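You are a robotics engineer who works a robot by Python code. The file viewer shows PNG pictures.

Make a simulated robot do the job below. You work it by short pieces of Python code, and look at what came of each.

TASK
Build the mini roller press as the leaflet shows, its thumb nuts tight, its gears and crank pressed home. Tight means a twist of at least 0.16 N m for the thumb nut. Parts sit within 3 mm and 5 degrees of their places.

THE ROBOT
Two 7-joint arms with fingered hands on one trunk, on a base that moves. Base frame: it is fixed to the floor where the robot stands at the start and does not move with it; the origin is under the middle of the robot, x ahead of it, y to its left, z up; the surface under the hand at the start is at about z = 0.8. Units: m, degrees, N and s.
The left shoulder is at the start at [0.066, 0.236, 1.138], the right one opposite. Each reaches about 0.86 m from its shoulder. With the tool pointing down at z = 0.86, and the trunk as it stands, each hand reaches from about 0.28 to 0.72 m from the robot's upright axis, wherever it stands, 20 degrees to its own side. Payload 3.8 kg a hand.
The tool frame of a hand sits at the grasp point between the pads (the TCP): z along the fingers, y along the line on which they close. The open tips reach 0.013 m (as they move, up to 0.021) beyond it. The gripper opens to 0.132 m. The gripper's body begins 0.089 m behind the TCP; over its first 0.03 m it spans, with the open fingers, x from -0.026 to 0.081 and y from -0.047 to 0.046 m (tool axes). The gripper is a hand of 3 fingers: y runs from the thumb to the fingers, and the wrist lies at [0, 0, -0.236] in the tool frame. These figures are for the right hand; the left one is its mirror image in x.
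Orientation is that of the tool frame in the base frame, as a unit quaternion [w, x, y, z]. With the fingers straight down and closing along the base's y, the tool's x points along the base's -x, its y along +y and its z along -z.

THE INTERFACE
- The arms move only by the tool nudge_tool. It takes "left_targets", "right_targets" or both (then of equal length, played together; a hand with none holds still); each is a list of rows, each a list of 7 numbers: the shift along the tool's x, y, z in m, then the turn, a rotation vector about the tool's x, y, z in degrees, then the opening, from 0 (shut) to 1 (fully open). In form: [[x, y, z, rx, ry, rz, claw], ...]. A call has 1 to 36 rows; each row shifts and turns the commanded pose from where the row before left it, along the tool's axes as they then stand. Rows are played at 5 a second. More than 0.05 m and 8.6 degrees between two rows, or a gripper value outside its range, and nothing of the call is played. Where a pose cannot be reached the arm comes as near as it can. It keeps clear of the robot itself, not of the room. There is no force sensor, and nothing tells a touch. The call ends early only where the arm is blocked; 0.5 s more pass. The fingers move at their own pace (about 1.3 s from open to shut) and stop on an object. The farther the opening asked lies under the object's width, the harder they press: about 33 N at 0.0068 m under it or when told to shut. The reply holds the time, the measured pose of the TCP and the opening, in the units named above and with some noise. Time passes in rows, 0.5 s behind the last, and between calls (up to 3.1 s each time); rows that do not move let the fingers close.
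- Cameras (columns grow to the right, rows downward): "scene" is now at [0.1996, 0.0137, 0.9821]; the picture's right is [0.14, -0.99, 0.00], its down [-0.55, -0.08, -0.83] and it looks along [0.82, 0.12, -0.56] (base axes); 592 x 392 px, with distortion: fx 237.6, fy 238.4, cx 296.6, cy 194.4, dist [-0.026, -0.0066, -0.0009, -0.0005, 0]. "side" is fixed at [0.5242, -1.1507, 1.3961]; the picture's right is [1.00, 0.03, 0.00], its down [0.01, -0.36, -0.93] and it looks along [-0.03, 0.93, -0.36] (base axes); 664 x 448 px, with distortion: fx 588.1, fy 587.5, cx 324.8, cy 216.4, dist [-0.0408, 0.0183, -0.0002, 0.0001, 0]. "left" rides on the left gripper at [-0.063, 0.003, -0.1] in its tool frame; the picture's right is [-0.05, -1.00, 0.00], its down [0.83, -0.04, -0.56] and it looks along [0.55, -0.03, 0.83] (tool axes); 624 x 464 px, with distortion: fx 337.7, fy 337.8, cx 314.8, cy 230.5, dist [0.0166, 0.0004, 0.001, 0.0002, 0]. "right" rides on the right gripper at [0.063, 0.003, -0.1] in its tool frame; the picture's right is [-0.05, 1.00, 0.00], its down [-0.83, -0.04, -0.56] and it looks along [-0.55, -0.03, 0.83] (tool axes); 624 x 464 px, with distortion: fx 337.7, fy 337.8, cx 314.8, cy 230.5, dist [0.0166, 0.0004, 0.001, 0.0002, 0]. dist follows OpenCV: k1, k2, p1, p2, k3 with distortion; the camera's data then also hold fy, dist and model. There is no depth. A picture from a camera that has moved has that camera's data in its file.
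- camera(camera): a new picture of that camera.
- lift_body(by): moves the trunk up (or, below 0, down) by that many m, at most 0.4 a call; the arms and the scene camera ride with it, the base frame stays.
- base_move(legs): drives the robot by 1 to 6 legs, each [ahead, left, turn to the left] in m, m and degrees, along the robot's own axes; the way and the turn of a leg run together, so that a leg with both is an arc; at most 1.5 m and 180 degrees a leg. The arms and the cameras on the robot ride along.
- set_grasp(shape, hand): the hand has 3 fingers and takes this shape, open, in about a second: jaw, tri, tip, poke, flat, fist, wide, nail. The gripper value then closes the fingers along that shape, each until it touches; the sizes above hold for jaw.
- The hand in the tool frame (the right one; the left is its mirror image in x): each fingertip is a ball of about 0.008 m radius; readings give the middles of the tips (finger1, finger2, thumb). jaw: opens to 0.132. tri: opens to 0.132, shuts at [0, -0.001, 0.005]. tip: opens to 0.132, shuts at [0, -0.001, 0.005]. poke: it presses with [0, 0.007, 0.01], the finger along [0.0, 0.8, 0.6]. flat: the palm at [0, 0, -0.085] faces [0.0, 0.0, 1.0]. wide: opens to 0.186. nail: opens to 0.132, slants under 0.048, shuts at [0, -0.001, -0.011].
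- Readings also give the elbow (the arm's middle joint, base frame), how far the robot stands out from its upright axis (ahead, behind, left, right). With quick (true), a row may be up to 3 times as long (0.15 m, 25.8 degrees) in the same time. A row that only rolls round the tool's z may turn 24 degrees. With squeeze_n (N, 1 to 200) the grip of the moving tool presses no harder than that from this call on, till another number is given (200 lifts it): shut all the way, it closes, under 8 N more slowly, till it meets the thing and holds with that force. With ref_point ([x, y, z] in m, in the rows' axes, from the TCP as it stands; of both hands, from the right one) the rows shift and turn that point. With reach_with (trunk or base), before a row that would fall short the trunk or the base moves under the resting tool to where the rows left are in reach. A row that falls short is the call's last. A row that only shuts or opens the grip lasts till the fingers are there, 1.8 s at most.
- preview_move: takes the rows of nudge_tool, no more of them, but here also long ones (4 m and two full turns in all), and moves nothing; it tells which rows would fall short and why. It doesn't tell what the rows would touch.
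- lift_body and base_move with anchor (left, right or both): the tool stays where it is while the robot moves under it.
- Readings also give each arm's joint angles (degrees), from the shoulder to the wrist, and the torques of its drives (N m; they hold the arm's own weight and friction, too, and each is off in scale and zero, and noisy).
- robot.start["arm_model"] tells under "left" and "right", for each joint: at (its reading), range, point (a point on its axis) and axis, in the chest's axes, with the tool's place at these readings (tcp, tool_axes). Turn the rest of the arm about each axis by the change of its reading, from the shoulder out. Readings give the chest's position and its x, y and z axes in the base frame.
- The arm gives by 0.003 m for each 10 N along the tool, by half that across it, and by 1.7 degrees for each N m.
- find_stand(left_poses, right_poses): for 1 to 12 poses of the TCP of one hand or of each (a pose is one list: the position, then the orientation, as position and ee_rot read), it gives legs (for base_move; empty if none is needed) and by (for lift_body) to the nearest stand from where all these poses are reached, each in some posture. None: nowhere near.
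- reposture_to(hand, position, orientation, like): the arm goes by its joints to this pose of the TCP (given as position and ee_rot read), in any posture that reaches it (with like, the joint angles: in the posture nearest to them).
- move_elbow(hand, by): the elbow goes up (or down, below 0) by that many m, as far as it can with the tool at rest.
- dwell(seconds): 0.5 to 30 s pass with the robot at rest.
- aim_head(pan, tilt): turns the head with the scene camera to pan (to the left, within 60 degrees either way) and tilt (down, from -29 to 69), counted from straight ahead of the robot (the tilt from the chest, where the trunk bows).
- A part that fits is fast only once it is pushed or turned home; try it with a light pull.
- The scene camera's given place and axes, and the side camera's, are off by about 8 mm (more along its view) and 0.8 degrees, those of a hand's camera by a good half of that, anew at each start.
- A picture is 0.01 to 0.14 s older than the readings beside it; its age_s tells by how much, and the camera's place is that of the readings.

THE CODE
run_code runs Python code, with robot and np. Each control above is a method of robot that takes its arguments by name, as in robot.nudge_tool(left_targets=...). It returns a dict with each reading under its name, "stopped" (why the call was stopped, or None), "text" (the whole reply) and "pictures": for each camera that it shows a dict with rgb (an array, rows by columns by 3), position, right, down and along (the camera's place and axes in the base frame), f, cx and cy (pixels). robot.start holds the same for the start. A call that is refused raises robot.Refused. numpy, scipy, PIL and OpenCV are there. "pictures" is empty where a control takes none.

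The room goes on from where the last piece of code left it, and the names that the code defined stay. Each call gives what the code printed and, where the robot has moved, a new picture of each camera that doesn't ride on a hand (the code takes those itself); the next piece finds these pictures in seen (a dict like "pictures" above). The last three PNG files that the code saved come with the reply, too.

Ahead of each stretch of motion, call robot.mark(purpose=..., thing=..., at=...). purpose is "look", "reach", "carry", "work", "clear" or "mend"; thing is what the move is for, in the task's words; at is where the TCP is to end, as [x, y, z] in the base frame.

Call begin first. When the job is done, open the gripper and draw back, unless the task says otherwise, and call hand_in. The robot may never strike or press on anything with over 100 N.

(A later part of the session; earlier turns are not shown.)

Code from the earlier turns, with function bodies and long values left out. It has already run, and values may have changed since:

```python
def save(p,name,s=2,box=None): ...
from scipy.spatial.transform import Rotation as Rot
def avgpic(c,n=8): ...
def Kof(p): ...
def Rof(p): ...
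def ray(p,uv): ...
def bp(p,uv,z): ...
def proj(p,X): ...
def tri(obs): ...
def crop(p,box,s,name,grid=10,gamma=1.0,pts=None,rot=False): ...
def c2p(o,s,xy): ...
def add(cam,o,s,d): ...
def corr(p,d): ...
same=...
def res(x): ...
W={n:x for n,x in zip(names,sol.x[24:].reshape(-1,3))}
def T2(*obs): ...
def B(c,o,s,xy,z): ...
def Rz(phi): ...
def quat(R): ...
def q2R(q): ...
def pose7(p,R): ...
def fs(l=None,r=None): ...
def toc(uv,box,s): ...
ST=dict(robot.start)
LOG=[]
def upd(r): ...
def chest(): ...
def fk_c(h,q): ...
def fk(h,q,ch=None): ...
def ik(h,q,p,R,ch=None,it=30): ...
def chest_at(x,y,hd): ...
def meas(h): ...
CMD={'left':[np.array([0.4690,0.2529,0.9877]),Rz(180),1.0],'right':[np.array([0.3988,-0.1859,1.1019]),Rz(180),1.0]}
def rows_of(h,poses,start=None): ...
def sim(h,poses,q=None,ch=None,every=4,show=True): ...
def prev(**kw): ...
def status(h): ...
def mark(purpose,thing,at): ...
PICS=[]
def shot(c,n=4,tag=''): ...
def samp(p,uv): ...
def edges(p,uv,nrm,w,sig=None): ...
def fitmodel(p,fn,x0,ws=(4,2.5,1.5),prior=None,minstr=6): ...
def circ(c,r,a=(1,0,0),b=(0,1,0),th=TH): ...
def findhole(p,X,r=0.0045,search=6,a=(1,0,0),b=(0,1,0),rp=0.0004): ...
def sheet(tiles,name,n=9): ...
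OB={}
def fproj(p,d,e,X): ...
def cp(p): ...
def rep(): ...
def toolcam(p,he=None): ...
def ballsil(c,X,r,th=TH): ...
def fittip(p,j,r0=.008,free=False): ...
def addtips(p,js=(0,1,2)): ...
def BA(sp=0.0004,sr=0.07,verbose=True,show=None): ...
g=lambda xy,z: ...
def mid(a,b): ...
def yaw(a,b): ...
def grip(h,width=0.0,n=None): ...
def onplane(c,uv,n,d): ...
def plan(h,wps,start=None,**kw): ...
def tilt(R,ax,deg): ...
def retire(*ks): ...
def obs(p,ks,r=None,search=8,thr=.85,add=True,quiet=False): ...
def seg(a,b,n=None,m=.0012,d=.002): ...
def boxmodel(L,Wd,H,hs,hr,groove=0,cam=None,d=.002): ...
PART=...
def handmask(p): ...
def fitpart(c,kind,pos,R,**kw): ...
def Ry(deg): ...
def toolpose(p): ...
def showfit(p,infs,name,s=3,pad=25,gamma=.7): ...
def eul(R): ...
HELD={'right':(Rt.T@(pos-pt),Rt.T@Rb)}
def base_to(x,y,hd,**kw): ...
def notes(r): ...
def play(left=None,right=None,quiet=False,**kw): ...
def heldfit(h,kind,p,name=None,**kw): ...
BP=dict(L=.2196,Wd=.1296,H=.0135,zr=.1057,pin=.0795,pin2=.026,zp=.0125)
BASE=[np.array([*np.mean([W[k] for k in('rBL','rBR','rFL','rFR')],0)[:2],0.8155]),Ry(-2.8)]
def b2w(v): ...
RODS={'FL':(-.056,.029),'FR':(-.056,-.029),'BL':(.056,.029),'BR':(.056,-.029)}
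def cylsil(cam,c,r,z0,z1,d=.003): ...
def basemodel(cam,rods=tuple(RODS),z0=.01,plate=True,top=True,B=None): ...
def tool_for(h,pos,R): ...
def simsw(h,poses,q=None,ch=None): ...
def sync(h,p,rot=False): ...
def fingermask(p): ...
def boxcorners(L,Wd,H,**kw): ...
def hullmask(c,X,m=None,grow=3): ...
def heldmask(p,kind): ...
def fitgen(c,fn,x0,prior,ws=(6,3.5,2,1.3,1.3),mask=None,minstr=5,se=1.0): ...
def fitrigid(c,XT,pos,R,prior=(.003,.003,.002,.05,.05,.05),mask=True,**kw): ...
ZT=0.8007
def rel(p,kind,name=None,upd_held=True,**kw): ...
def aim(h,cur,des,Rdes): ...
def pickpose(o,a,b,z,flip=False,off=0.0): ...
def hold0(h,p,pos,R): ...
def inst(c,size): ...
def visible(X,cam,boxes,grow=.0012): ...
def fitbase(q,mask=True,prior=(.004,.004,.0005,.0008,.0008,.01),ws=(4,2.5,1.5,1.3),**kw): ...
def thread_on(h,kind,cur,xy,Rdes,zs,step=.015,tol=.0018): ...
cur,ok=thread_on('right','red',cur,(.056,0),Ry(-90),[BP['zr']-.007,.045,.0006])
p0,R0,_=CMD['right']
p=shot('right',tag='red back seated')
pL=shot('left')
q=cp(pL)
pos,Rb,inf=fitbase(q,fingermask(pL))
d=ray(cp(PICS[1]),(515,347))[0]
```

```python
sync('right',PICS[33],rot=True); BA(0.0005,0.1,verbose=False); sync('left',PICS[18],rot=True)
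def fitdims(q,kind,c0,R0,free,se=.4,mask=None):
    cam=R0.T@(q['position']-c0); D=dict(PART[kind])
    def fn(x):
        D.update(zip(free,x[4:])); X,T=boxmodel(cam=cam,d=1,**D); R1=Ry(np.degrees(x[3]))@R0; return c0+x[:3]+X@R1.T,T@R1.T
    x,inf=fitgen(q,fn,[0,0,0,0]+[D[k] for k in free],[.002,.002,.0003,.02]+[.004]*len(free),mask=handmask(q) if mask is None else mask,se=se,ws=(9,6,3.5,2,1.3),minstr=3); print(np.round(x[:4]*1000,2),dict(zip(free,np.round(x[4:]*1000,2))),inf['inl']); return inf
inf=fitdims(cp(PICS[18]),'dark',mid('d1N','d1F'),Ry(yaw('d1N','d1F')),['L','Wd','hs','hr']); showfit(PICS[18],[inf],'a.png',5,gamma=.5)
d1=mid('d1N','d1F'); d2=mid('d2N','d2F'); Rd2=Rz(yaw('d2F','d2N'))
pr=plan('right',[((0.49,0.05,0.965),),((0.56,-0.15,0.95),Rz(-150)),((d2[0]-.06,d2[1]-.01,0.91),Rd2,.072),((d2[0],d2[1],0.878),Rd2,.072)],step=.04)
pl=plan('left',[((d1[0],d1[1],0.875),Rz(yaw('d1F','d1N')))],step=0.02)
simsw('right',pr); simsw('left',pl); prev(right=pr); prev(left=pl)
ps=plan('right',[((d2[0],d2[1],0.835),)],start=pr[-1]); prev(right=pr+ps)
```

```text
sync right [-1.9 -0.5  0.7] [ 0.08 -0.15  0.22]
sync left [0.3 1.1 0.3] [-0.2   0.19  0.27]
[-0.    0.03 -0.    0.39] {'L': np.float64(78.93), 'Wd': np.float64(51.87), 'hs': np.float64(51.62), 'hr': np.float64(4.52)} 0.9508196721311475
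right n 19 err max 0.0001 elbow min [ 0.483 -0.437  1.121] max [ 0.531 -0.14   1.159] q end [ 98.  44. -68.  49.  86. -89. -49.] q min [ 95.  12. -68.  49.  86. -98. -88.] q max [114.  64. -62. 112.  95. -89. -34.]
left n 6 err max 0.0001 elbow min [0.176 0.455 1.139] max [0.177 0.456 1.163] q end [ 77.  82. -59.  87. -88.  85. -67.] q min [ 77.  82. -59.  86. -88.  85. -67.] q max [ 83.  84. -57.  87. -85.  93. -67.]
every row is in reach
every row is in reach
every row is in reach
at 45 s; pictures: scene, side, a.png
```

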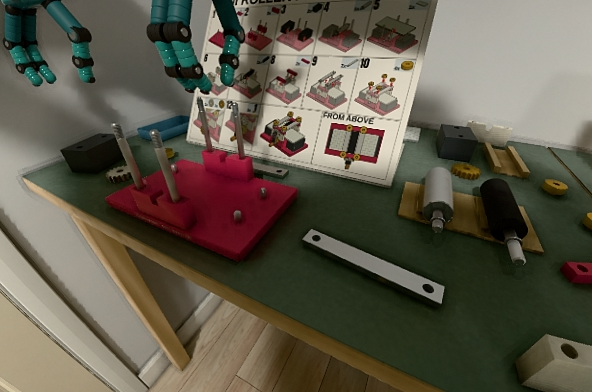

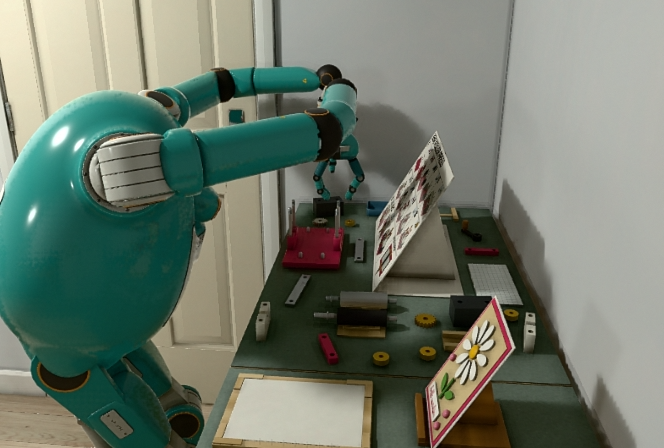

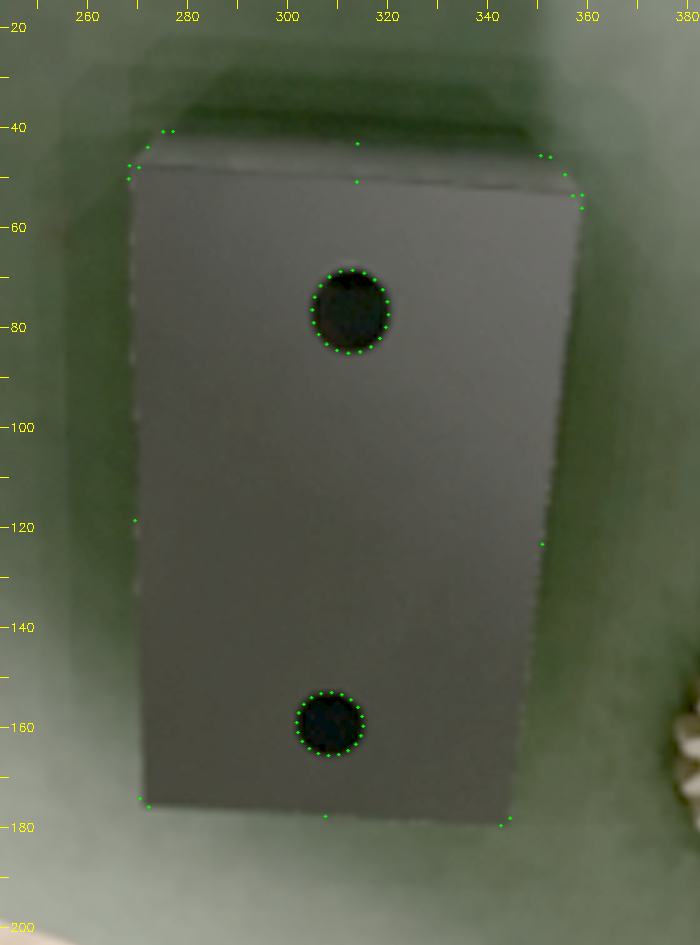

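```python
PART['dark'].update(L=.0794,Wd=.0519,hs=.0518,hr=.0046)
def rectdist(X,o,a,b):
    o=np.array(o);a=np.array(a);b=np.array(b); d=X-o
    u=np.clip(d@a/(a@a),0,1); v=np.clip(d@b/(b@b),0,1); return np.linalg.norm(d-u[:,None]*a-v[:,None]*b,axis=1)
def segdist(X,a,b):
    a=np.array(a);b=np.array(b); u=np.clip((X-a)@(b-a)/((b-a)@(b-a)),0,1); return np.linalg.norm(X-a-u[:,None]*(b-a),axis=1)
LEAF=((0.585,-0.049,0.805),(0.027,0.418,0),(0.152,-0.0097,0.260))
def obst(X):
    D={'leaflet':rectdist(X,*LEAF),'prop':rectdist(X,(0.78,0.0,0.805),(0.02,0.30,0),(-0.07,0.004,0.2)),
       'card':rectdist(X,(0.654,-0.379,0.81),(-0.008,-0.15,0),(0.092,-0.006,0.171)),
       'backwall':0.945+0.063*X[:,1]-X[:,0],'leftwall':0.555-0.063*(X[:,0]-.3)-X[:,1],'lever':segdist(X,(0.09,0.51,1.02),(0.23,0.50,1.02))-.012,
       'table':np.where(X[:,0]>0.355+.063*X[:,1],X[:,2]-ZT,np.hypot(0.355+.063*X[:,1]-X[:,0],np.maximum(X[:,2]-ZT,0)))}
    D['rods']=np.min([segdist(X,b2w((*c,0)),b2w((*c,BP['zr']))) for c in RODS.values()],0)-.004
    return D
def handsph(h,g):
    sg=1 if h=='right' else -1; y=max(g,0)*.066+.008; S=[]
    for s in(-1,1):
        ch=[(s*.012,y,.005,.008),(s*.013,np.interp(y,[.006,.025,.053,.074],[.0226,.040,.060,.069]),-.0095,.009),(s*.014,np.interp(y,[.006,.025,.074],[.0374,.049,.066]),-.043,.011),(s*.015,.035,-.085,.012)]
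        for a,b in zip(ch[:-1],ch[1:]): S+=list(np.linspace(a,b,4))
    ch=[(0,-y-.001,.004,.009),(0,-np.interp(y,[.005,.0255,.057,.075],[.0176,.035,.059,.071]),-.0145,.010),(0,-np.interp(y,[.005,.0255,.075],[.040,.052,.07]),-.044,.012),(0,-.035,-.085,.012)]
    for a,b in zip(ch[:-1],ch[1:]): S+=list(np.linspace(a,b,4))
    S+=[(0,yy,z,.028) for yy in(-.02,0,.02) for z in(-.115,-.135)]+[(0,0,z,.036) for z in(-.17,-.2)]+[(0,0,-.236,.042),(sg*.066,.003,-.105,.02),(-sg*.033,0,-.125,.018)]
    return np.array(S,float)
def clear(h,poses,q=None,ch=None,gmin=0,skip=('table',),ret=False):
    out=sim(h,poses,q,ch,show=False); best={}
    for i,((p,R,g),(qq,e,pts)) in enumerate(zip(poses,out)):
        S=handsph(h,max(g,gmin)); X=p+S[:,:3]@R.T; r=S[:,3]
        arm=np.vstack([np.linspace([*pts[5],.042],[*pts[3],.052],10),[[*pts[3],.066]],np.linspace([*pts[3],.055],[*pts[1],.06],8)])
        for nm,XX,rr in(('hand',X,r),('arm',arm[:,:3],arm[:,3])):
            for k,d in obst(XX).items():
                v=(d-rr).min()
                if (nm,k) not in best or v<best[(nm,k)][0]: best[(nm,k)]=(v,i)
    print(h,'n',len(poses),'ikerr %.4f'%max(o[1] for o in out),'q end',out[-1][0].round(),'elbow',out[-1][2][3].round(3),{f'{a}-{b}':(round(v*1000),i) for (a,b),(v,i) in best.items() if v<.045 and not(a=='hand' and b in skip)})
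    if ret: return out
clear('right',pr+ps); clear('left',pl)
mark('reach','dark support blocks',(d2[0],d2[1],0.835))
play(right=pr,left=[tuple(CMD['left'])]*6+pl)
pR=shot('right'); oR=obs(pR,['d2N','d2F','gB','w2L','w2R']); save(pR,'a.png',2)
pL=shot('left'); oL=obs(pL,['d1N','d1F','gW','n4']); save(pL,'b.png',2)
```

```text
right n 23 ikerr 0.0001 q end [ 95.  42. -69.  47.  85. -85. -50.] elbow [ 0.529 -0.322  1.099] {'hand-leaflet': (37, 14), 'hand-rods': (25, 0)}
left n 6 ikerr 0.0001 q end [ 77.  82. -59.  87. -88.  85. -67.] elbow [0.177 0.456 1.139] {'hand-leftwall': (34, 0), 'arm-leftwall': (41, 4)}
left t 49.1 pos [0.4747 0.4419 0.8761] err mm [0.6 0.2 1.1] rot err [ 0.04 -0.34 -0.17] w 0.0694 q [76.4, 82.2, -58.3, 87.3, -88.3, 84.4, -67.3] elb [0.1765, 0.455, 1.1411] tq [10.87, 10.55, 7.04, 0.06, -0.02, 0.01, -0.28]
right t 49.1 pos [ 0.7711 -0.1512  0.8776] err mm [-1.9 -0.5 -0.4] rot err [ 0.   -0.11 -0.07] w 0.0712 q [97.7, 44.2, -68.5, 50.8, 86.4, -88.9, -48.1] elb [0.5306, -0.3321, 1.1217] tq [15.68, 7.85, 3.77, 1.34, -0.33, 0.15, 0.08]
35 d2N dpx [ 0.3 -4.8] dmm [-1.7  0.2] r 4.64 inl 1.00
35 d2F dpx [ 0.4 -4.2] dmm [-2.3  0.2] r 4.58 inl 1.00
35 w2L dpx [ 0.4 -2.5] dmm [-2.2  0.6] r 4.58 inl 1.00
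35 w2R dpx [ 4.1 -8. ] dmm [-6.3  4.3] r 3.80 inl 0.35
36 d1N dpx [0.1 0.4] dmm [-0.2 -0.1] r 4.56 inl 1.00
36 d1F dpx [0.4 1.1] dmm [-0.4 -0.3] r 4.55 inl 1.00
36 gW dpx [ 3.8 -7.2] dmm [5.1 0.2] r 5.36 inl 0.50
36 n4 dpx [-0.7  1.5] dmm [-0.6 -0.1] r 4.25 inl 1.00
at 49 s; pictures: scene, side, a.png, b.png
```

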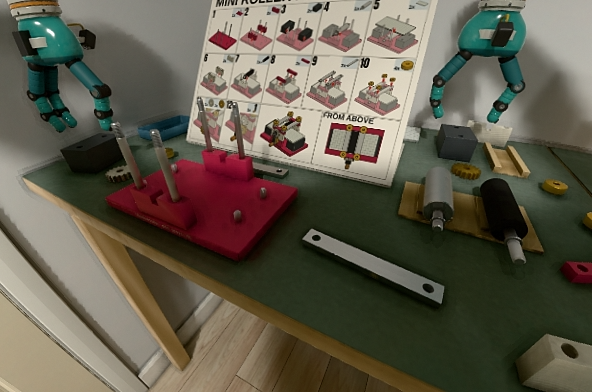

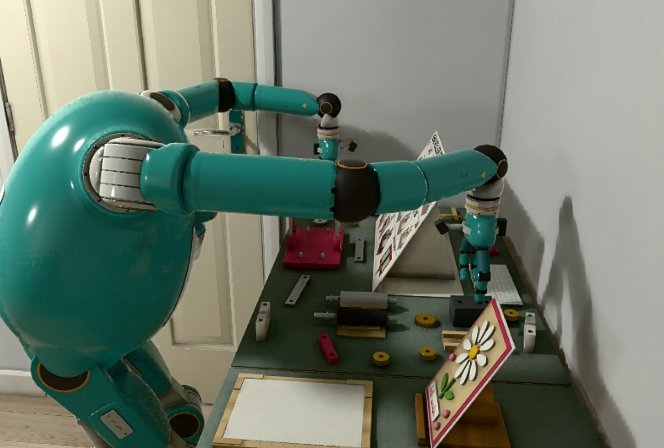

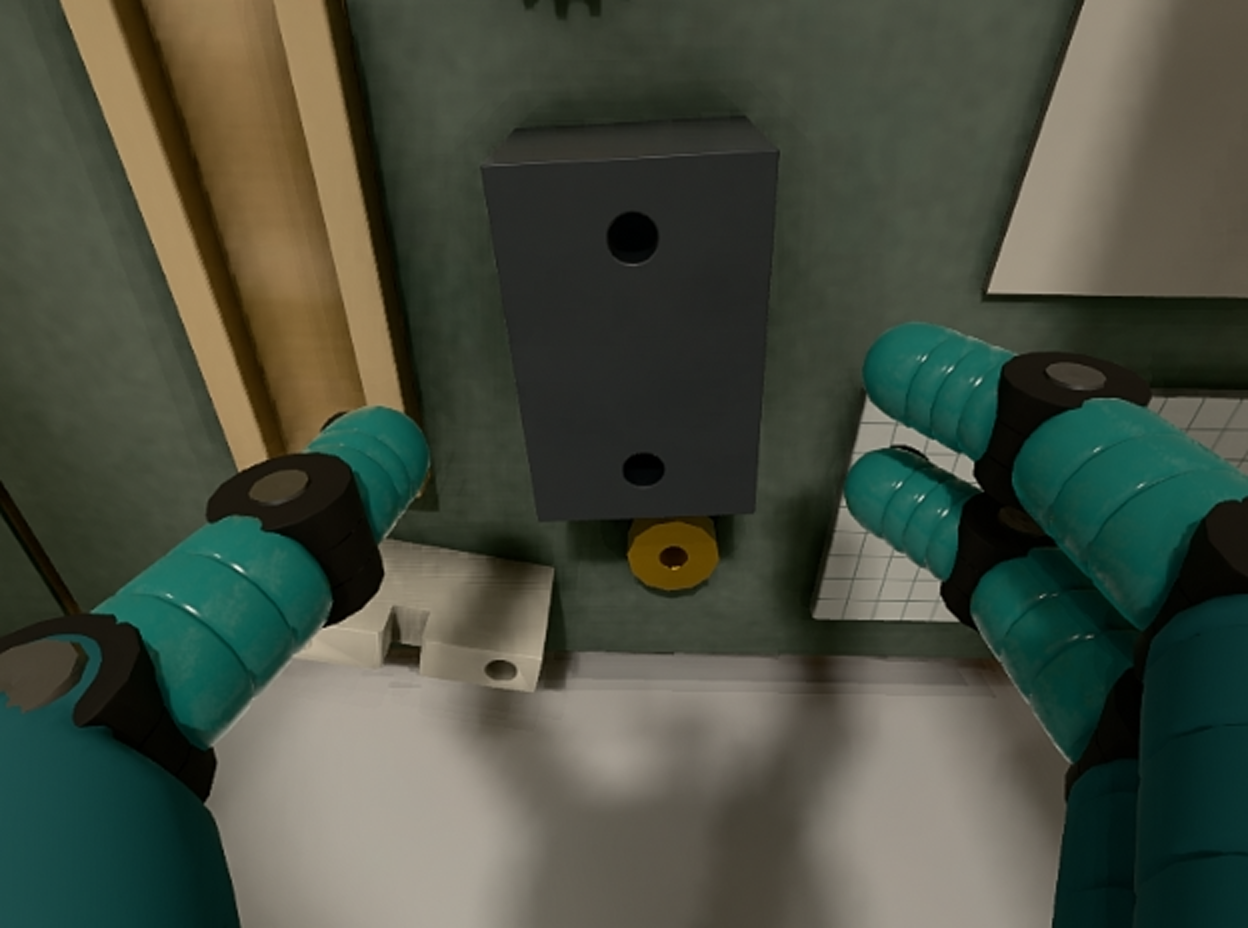

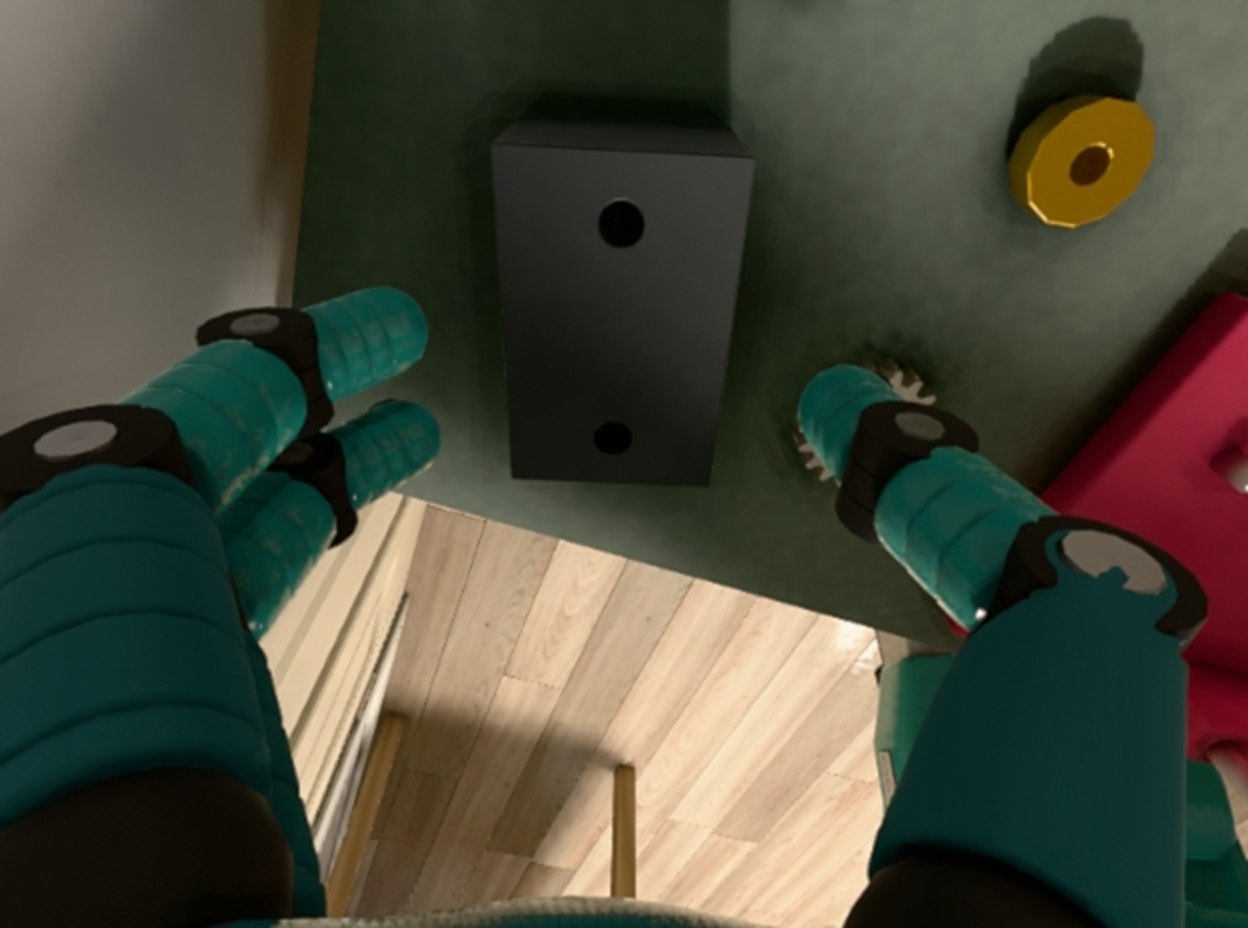

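```python
W['n3']=bp(cp(pR),(336.5,278),W['n1'][2]); same[[i for i,g in enumerate(same) if 'n1' in g][0]].append('n3'); obs(pR,['n3'],search=3); OB[(1,'n3')]=(c2p((245,255),5,(1331,289)),.4)
addtips(pR); addtips(pL)
print('channel rail',tri([(cp(pR),(200,205)),(cp(PICS[3]),(304.5,341.5))]))
sync('right',pR,rot=True); sync('left',pL,rot=True)
tR,RR=pickpose(oR,'d2F','d2N',0.838); tL,RL=pickpose(oL,'d1F','d1N',0.837)
play(right=plan('right',[(tR+[0,0,.02],RR,.065),(tR,RR)],step=.012),left=plan('left',[(tL,RL)],step=.012))
pR=shot('right'); oR=obs(pR,['d2N','d2F']); pL=shot('left'); oL=obs(pL,['d1N','d1F','n4'])
if all(k in o and np.linalg.norm(o[k]-W[k])<.004 for o,k in((oR,'d2N'),(oL,'d1F'))):
    play(right=[(*CMD['right'][:2],0)],left=[(*CMD['left'][:2],0)],squeeze_n=18)
    print(ST['right_fingertips'],ST['left_fingertips'])
    pR=shot('right'); hold0('right',pR,(oR['d2N']+oR['d2F'])/2,Ry(yaw('d2F','d2N'))); heldfit('right','dark',pR); heldfit('right','dark',pR,'a.png')
    pL=shot('left'); hold0('left',pL,(oL['d1N']+oL['d1F'])/2,Ry(yaw('d1F','d1N'))); heldfit('left','dark',pL); heldfit('left','dark',pL,'b.png')
```

```text
35 n3 dpx [-0.2  0.1] dmm [ 0.1 -0.1] r 4.21 inl 1.00
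channel rail (array([ 0.7909, -0.2153,  0.8323]), [array([-17.1,  11.4]), array([ 4.5, -3.9])])
sync right [-2.1  0.3  0. ] [-0.09 -0.09 -0.02]
sync left [-0.1 -0.3  0.3] [ 0.04 -0.27 -0.35]
left t 50.6 pos [0.4761 0.4412 0.8368] err mm [ 2.3 -0.3 -0.2] rot err [0.33 0.16 0.  ] w 0.0694 q [74.5, 79.7, -61.7, 85.6, -90.0, 80.1, -67.4] elb [0.1828, 0.4536, 1.1249] tq [10.99, 10.65, 6.92, 0.23, -0.1, -0.04, -0.24]
right t 50.6 pos [ 0.7731 -0.1505  0.8377] err mm [ 2.1  0.  -0.3] rot err [-0.11 -0.23 -0.15] w 0.0641 q [94.2, 41.7, -68.8, 48.1, 84.8, -85.2, -49.4] elb [0.5299, -0.3245, 1.1004] tq [16.38, 7.79, 3.81, 1.24, -0.23, 0.07, 0.06]
37 d2N dpx [-3.4 -3.7] dmm [-1.1 -0.9] r 4.63 inl 1.00
37 d2F dpx [-2.4 -3.7] dmm [-1.9 -0.8] r 4.58 inl 1.00
38 d1N dpx [-2.1 -0.6] dmm [0.1 0.9] r 4.55 inl 1.00
38 d1F dpx [-2.7  0.7] dmm [-0.5  0.8] r 4.59 inl 1.00
38 n4 dpx [-3.4  0.6] dmm [-0.5  1. ] r 4.25 inl 1.00
left t 52.2 pos [0.476  0.441  0.8367] err mm [ 2.2 -0.5 -0.3] rot err [ 0.33  0.16 -0.13] w 0.0472 q [74.5, 79.7, -61.7, 85.6, -90.0, 80.1, -67.4] elb [0.1828, 0.4536, 1.1249] tq [11.51, 10.6, 7.19, 0.17, -0.06, 0.04, -0.25]
right t 52.2 pos [ 0.7732 -0.1506  0.8375] err mm [ 2.2 -0.1 -0.5] rot err [ 0.   -0.23 -0.15] w 0.047 q [94.2, 41.8, -68.8, 48.1, 84.8, -85.1, -49.3] elb [0.5299, -0.3245, 1.1004] tq [16.17, 7.66, 3.83, 0.78, -0.25, 0.03, 0.03]
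[[0.0122, 0.0321, 0.0048], [-0.0119, 0.0322, 0.0049], [0.0003, -0.0322, 0.0039]] [[-0.012, 0.0324, 0.0049], [0.0119, 0.0321, 0.0049], [-0.0005, -0.032, 0.0042]]
held [ 0.16  0.15 -4.43] [-0.04 -0.4   0.23] inl 0.89
held [ 0.16  0.15 -4.42] [-0.04 -0.4   0.24] inl 0.89
held [ 0.6   0.12 -5.54] [0.26 0.48 0.68] inl 0.74
held [ 0.61  0.12 -5.52] [0.27 0.47 0.69] inl 0.75
at 52 s; pictures: scene, side, a.png, b.png
```

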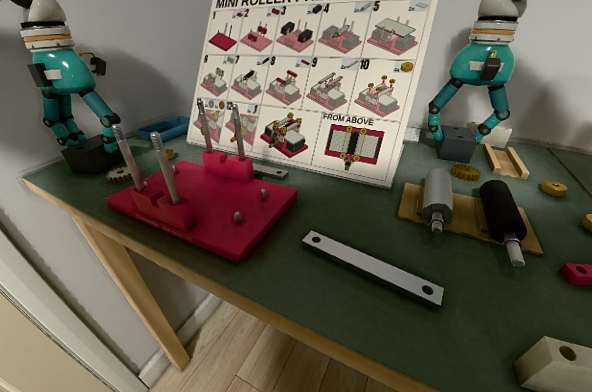

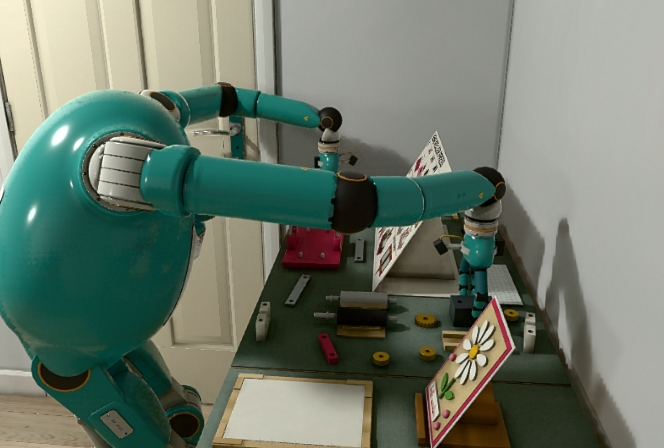

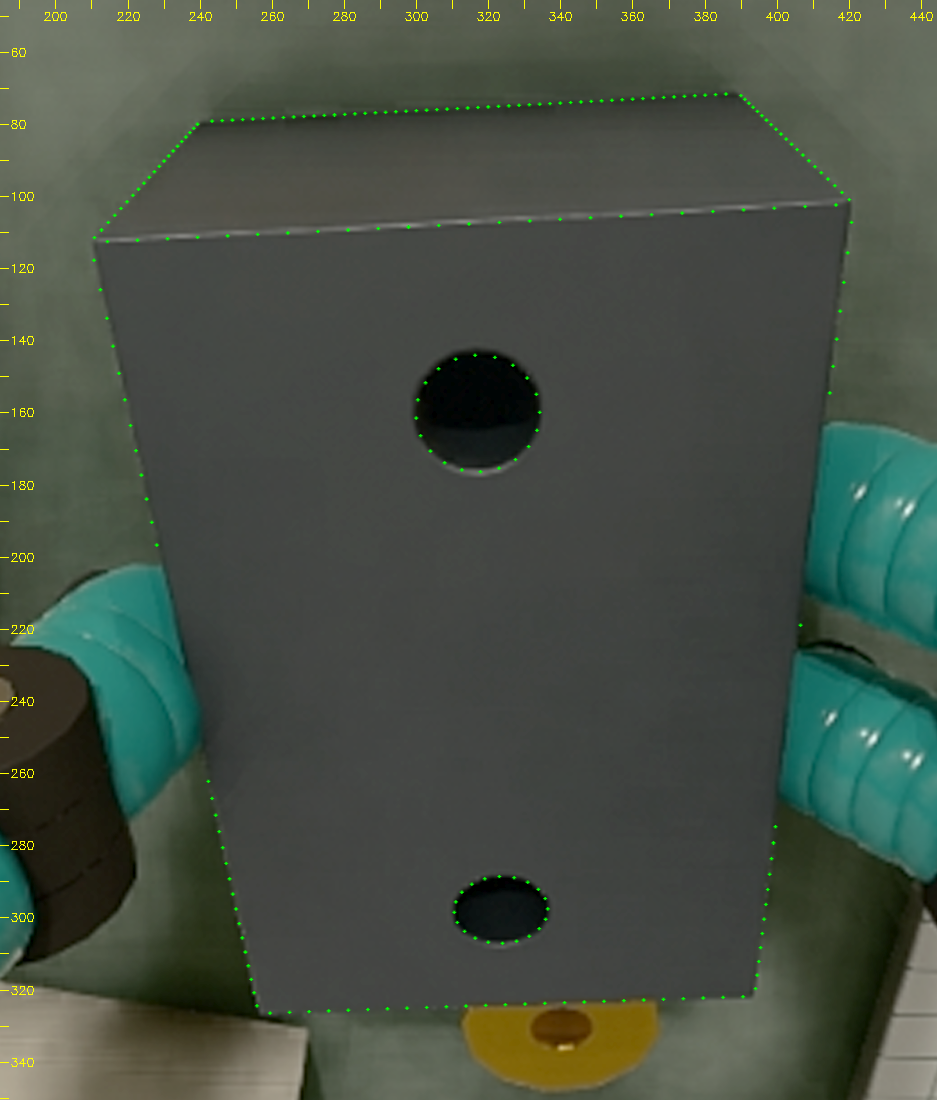

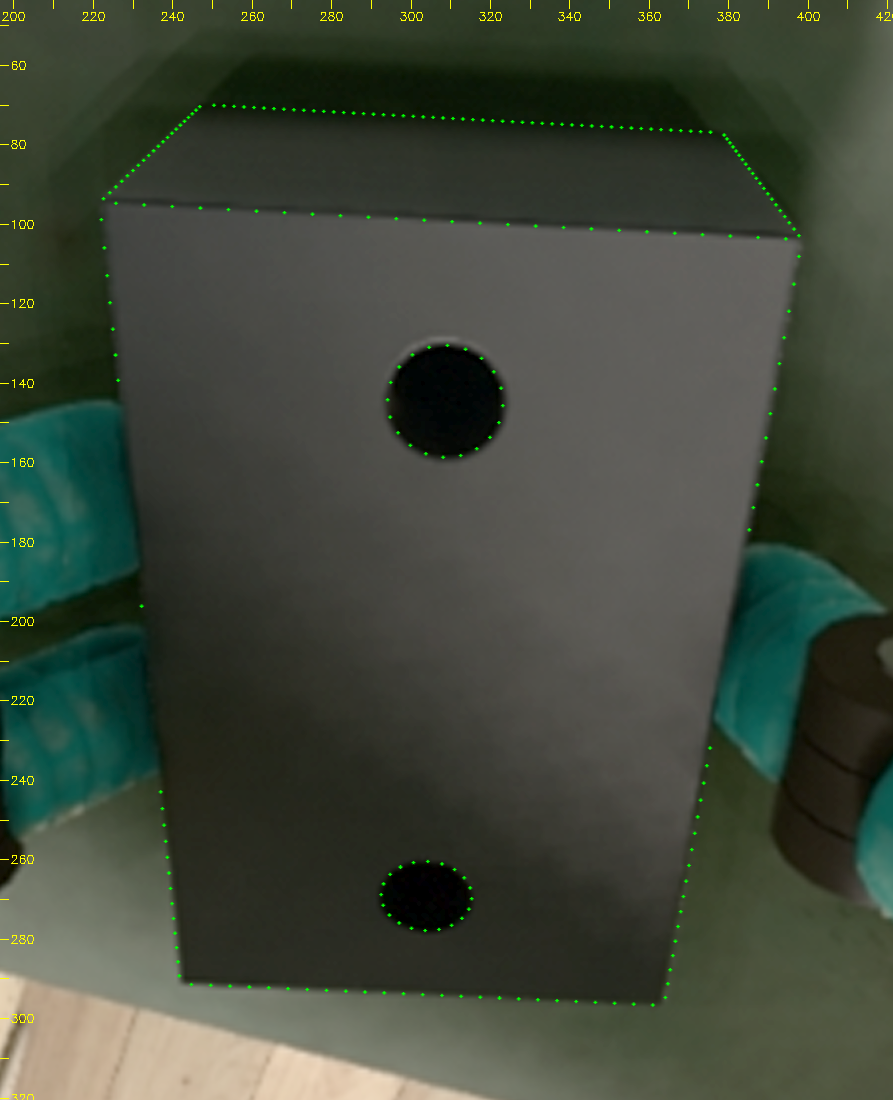

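```python
BA(0.0005,0.1,show=6)
sync('left',PICS[38],rot=True); sync('right',PICS[37],rot=True)
Rdk=BASE[1]@Ry(180)
phL,RhL=tool_for('left',b2w((0,.080,.0125+.007+.042)),Rdk)
phR,RhR=tool_for('right',b2w((0,-.080,.0125+.007+.042)),Rdk)
pl=plan('left',[(CMD['left'][0]+[0,-.005,.05],),(phL+[0,.03,.012],RhL),(phL,RhL)],step=.025)
pr=plan('right',[(CMD['right'][0]+[-.015,-.005,.07],),((0.55,-0.16,0.91),),((0.46,-0.06,0.90),RhR)],step=.035)
clear('left',pl,gmin=.36); clear('right',pr,gmin=.36)
mark('carry','dark support blocks',phL-[0,0,.02])
play(left=pl,right=pr)
p=shot('left',6); cur=rel(p,'dark','a.png'); p=shot('right'); heldfit('right','dark',p); save(p,'b.png',2)
```

```text
cost 110.33775444103816
scene [  0.4   4.1 -17.2] [ 0.09 -0.23  0.19] sd [0.7 0.7 0.6] [0.13 0.11 0.1 ]
side [ 1.8  4.5 -5.4] [ 0.53 -0.29  0.01] sd [1.5 1.5 1.6] [0.12 0.12 0.12]
left [ 3.2  5.3 -7.5] [-0.2  -0.17 -0.06] sd [0.3 0.3 0.3] [0.11 0.08 0.07]
right [-1.7 -4.3  9.5] [-0.3   0.14 -0.2 ] sd [0.2 0.1 0.2] [0.04 0.05 0.04]
left tips rms 0.9
right tips rms 1.42
25 right 2 rms 0.05 [-0.77 -0.04 -0.46] [-0.039  0.033 -0.032] []
33 right 3 rms 0.05 [-0.41  0.2  -0.34] [-0.032  0.081  0.025] []
35 right 4 rms 0.01 [ 0.84 -0.26  0.34] [-0.018 -0.061 -0.01 ] []
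36 left 3 rms 0.04 [0.14 0.4  0.25] [ 0.005 -0.039  0.062] []
37 right 2 rms 0.02 [0.18 0.72 0.47] [ 0.029 -0.038 -0.006] []
38 left 3 rms 0.07 [ 0.43 -0.65  0.25] [ 0.005  0.066 -0.027] []
sync left [ 0.6  0.2 -0.3] [ 0.2   0.32 -0.07]
sync right [ 1.6 -0.1  0.4] [-0.   -0.23 -0.05]
left n 12 ikerr 0.0002 q end [ 81.  74. -62. 114. -93.  87. -49.] elbow [0.221 0.44  1.128] {'hand-leftwall': (39, 0), 'hand-rods': (39, 11), 'arm-leftwall': (40, 2), 'arm-lever': (43, 0)}
right n 14 ikerr 0.0001 q end [ 95.  48. -67. 122.  87. -93.  22.] elbow [ 0.528 -0.351  1.121] {'hand-leaflet': (41, 4)}
left t 55.4 pos [0.4536 0.2587 0.8725] err mm [-0.2  0.5  0.3] rot err [ 0.09 -0.23  0.28] w 0.0473 q [81.8, 73.9, -61.6, 114.1, -93.0, 87.5, -48.7] elb [0.2223, 0.4403, 1.1298] tq [11.34, 8.1, 7.25, 0.57, -0.04, 0.02, -0.27]
right t 55.4 pos [ 0.4603 -0.0617  0.9019] err mm [ 0.3 -1.7  1.9] rot err [0.12 0.29 0.32] w 0.0469 q [97.7, 48.8, -68.9, 122.0, 88.7, -91.3, 21.4] elb [0.5314, -0.3544, 1.1322] tq [12.32, 5.91, 5.15, 1.44, -0.19, 0.14, 0.02]
held [ 0.45  0.06 -5.6 ] [0.18 0.71 0.48] inl 0.88
base [0.4483 0.1777 0.8165] [-2.8  0.  -0. ] inl 0.61 n 96 | part top [ 0.24 80.6  61.68] bottom [ 0.53 80.87 19.68] [-179.66    0.4    -0.36]
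held [ 0.23  0.34 -4.18] [-0.07  0.24  0.53] inl 0.85
at 55 s; pictures: scene, side, a.png, b.png
```

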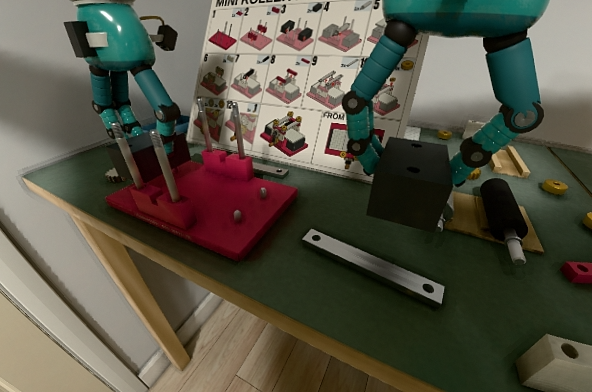

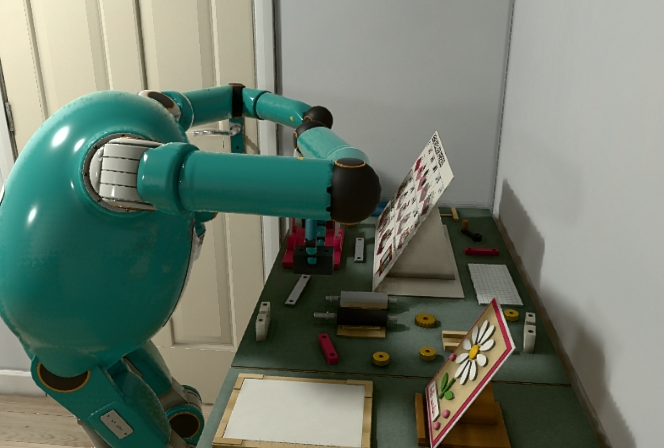

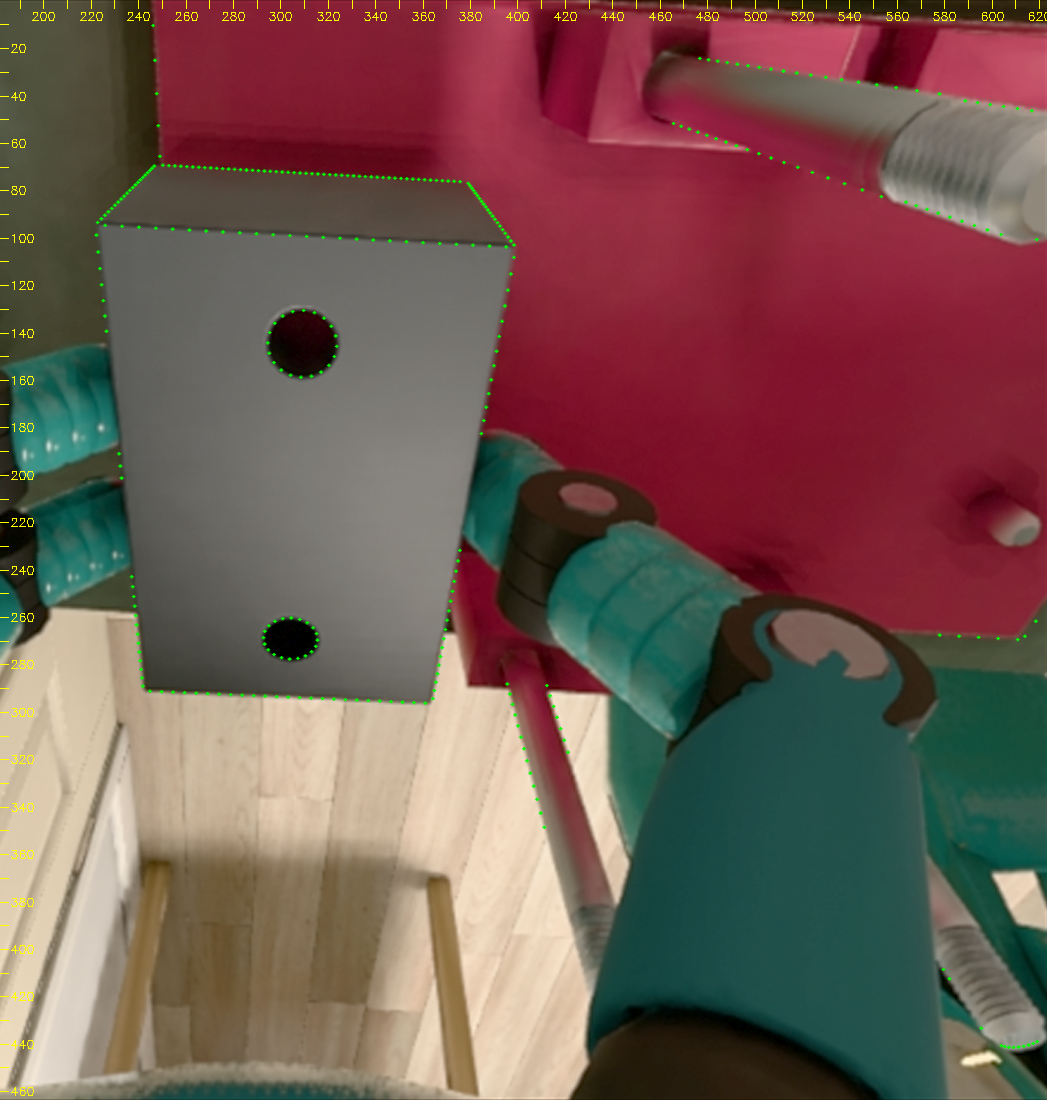

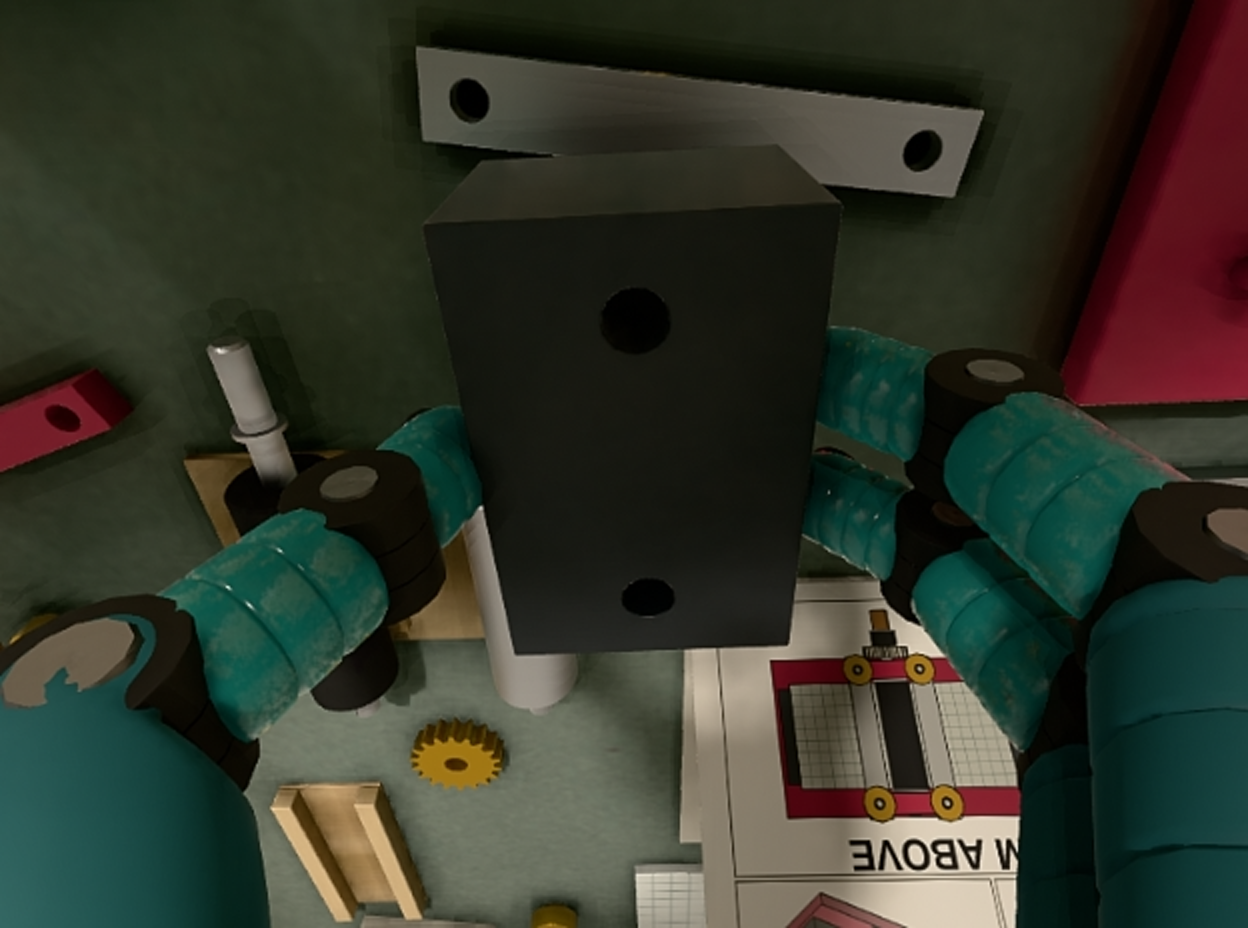

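```python
def thread_on(h,kind,cur,xy,Rdes,zs,ztip=None,step=.015,tol=.002):
    """line up over the tips, enter slowly, then go straight down; stops when the part does not follow"""
    H=PART[kind]['H']; first=True; ztip=ztip or BP['zr']; g=CMD[h][2]
    pa,Ra=aim(h,cur,(*xy,min(cur[0][2],ztip+H+.003)),Rdes); pz,_=aim(h,cur,(*xy,H),Rdes)
    for z in zs:
        p1=pz+[0,0,z]
        ps=[(pa,Ra,g)]+plan(h,[(p1,Ra)],step=.004,start=(pa,Ra,g)) if first else plan(h,[(p1,Ra)],step=step)
        h0=[np.copy(v) for v in HELD[h]]
        play(**{h:ps}); p=shot(h); cur=rel(p,kind,'a.png' if first else 'b.png'); first=False
        sl=np.linalg.norm(HELD[h][0]-h0[0]); an=np.degrees(Rot.from_matrix(HELD[h][1]@h0[1].T).magnitude())
        if abs(cur[0][2]-z-H)>tol or sl>.0015 or an>2.5: print('DID NOT FOLLOW',sl,an); return cur,False
    return cur,True
cur,ok=thread_on('left','dark',cur,(0,.0799),Ry(180),[.007,.0003],ztip=.0125,step=.005)
```

```text
left t 56.8 pos [0.4528 0.2586 0.8598] err mm [-0.6  1.1  0.3] rot err [ 0.22 -0.06  0.16] w 0.0473 q [80.7, 73.2, -62.2, 113.5, -93.9, 86.6, -49.3] elb [0.2249, 0.4394, 1.1208] tq [11.19, 7.67, 6.92, 0.67, -0.11, 0.04, -0.26]
held [ 0.52  0.05 -5.44] [0.19 0.9  0.35] inl 0.93
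base [0.4488 0.1788 0.8161] [-2.72 -0.   -0.  ] inl 0.81 n 69 | part top [-0.47 79.68 48.65] bottom [-0.4  79.91  6.65] [179.8    0.1   -0.31]
left t 57.9 pos [0.4539 0.2582 0.8536] err mm [0.5 0.7 0.8] rot err [ 0.22 -0.06  0.16] w 0.0473 q [80.1, 72.8, -62.6, 113.3, -94.8, 86.0, -49.3] elb [0.2231, 0.4403, 1.1162] tq [11.49, 7.86, 6.97, 0.57, -0.11, 0.03, -0.23]
held [ 0.55  0.04 -5.4 ] [0.26 0.76 0.42] inl 0.81
base [0.4491 0.179  0.8162] [-2.69 -0.    0.  ] inl 0.81 n 57 | part top [-0.2  79.61 42.83] bottom [-0.14 79.73  0.83] [179.83   0.08  -0.16]
at 58 s; pictures: scene, side, a.png, b.png
```

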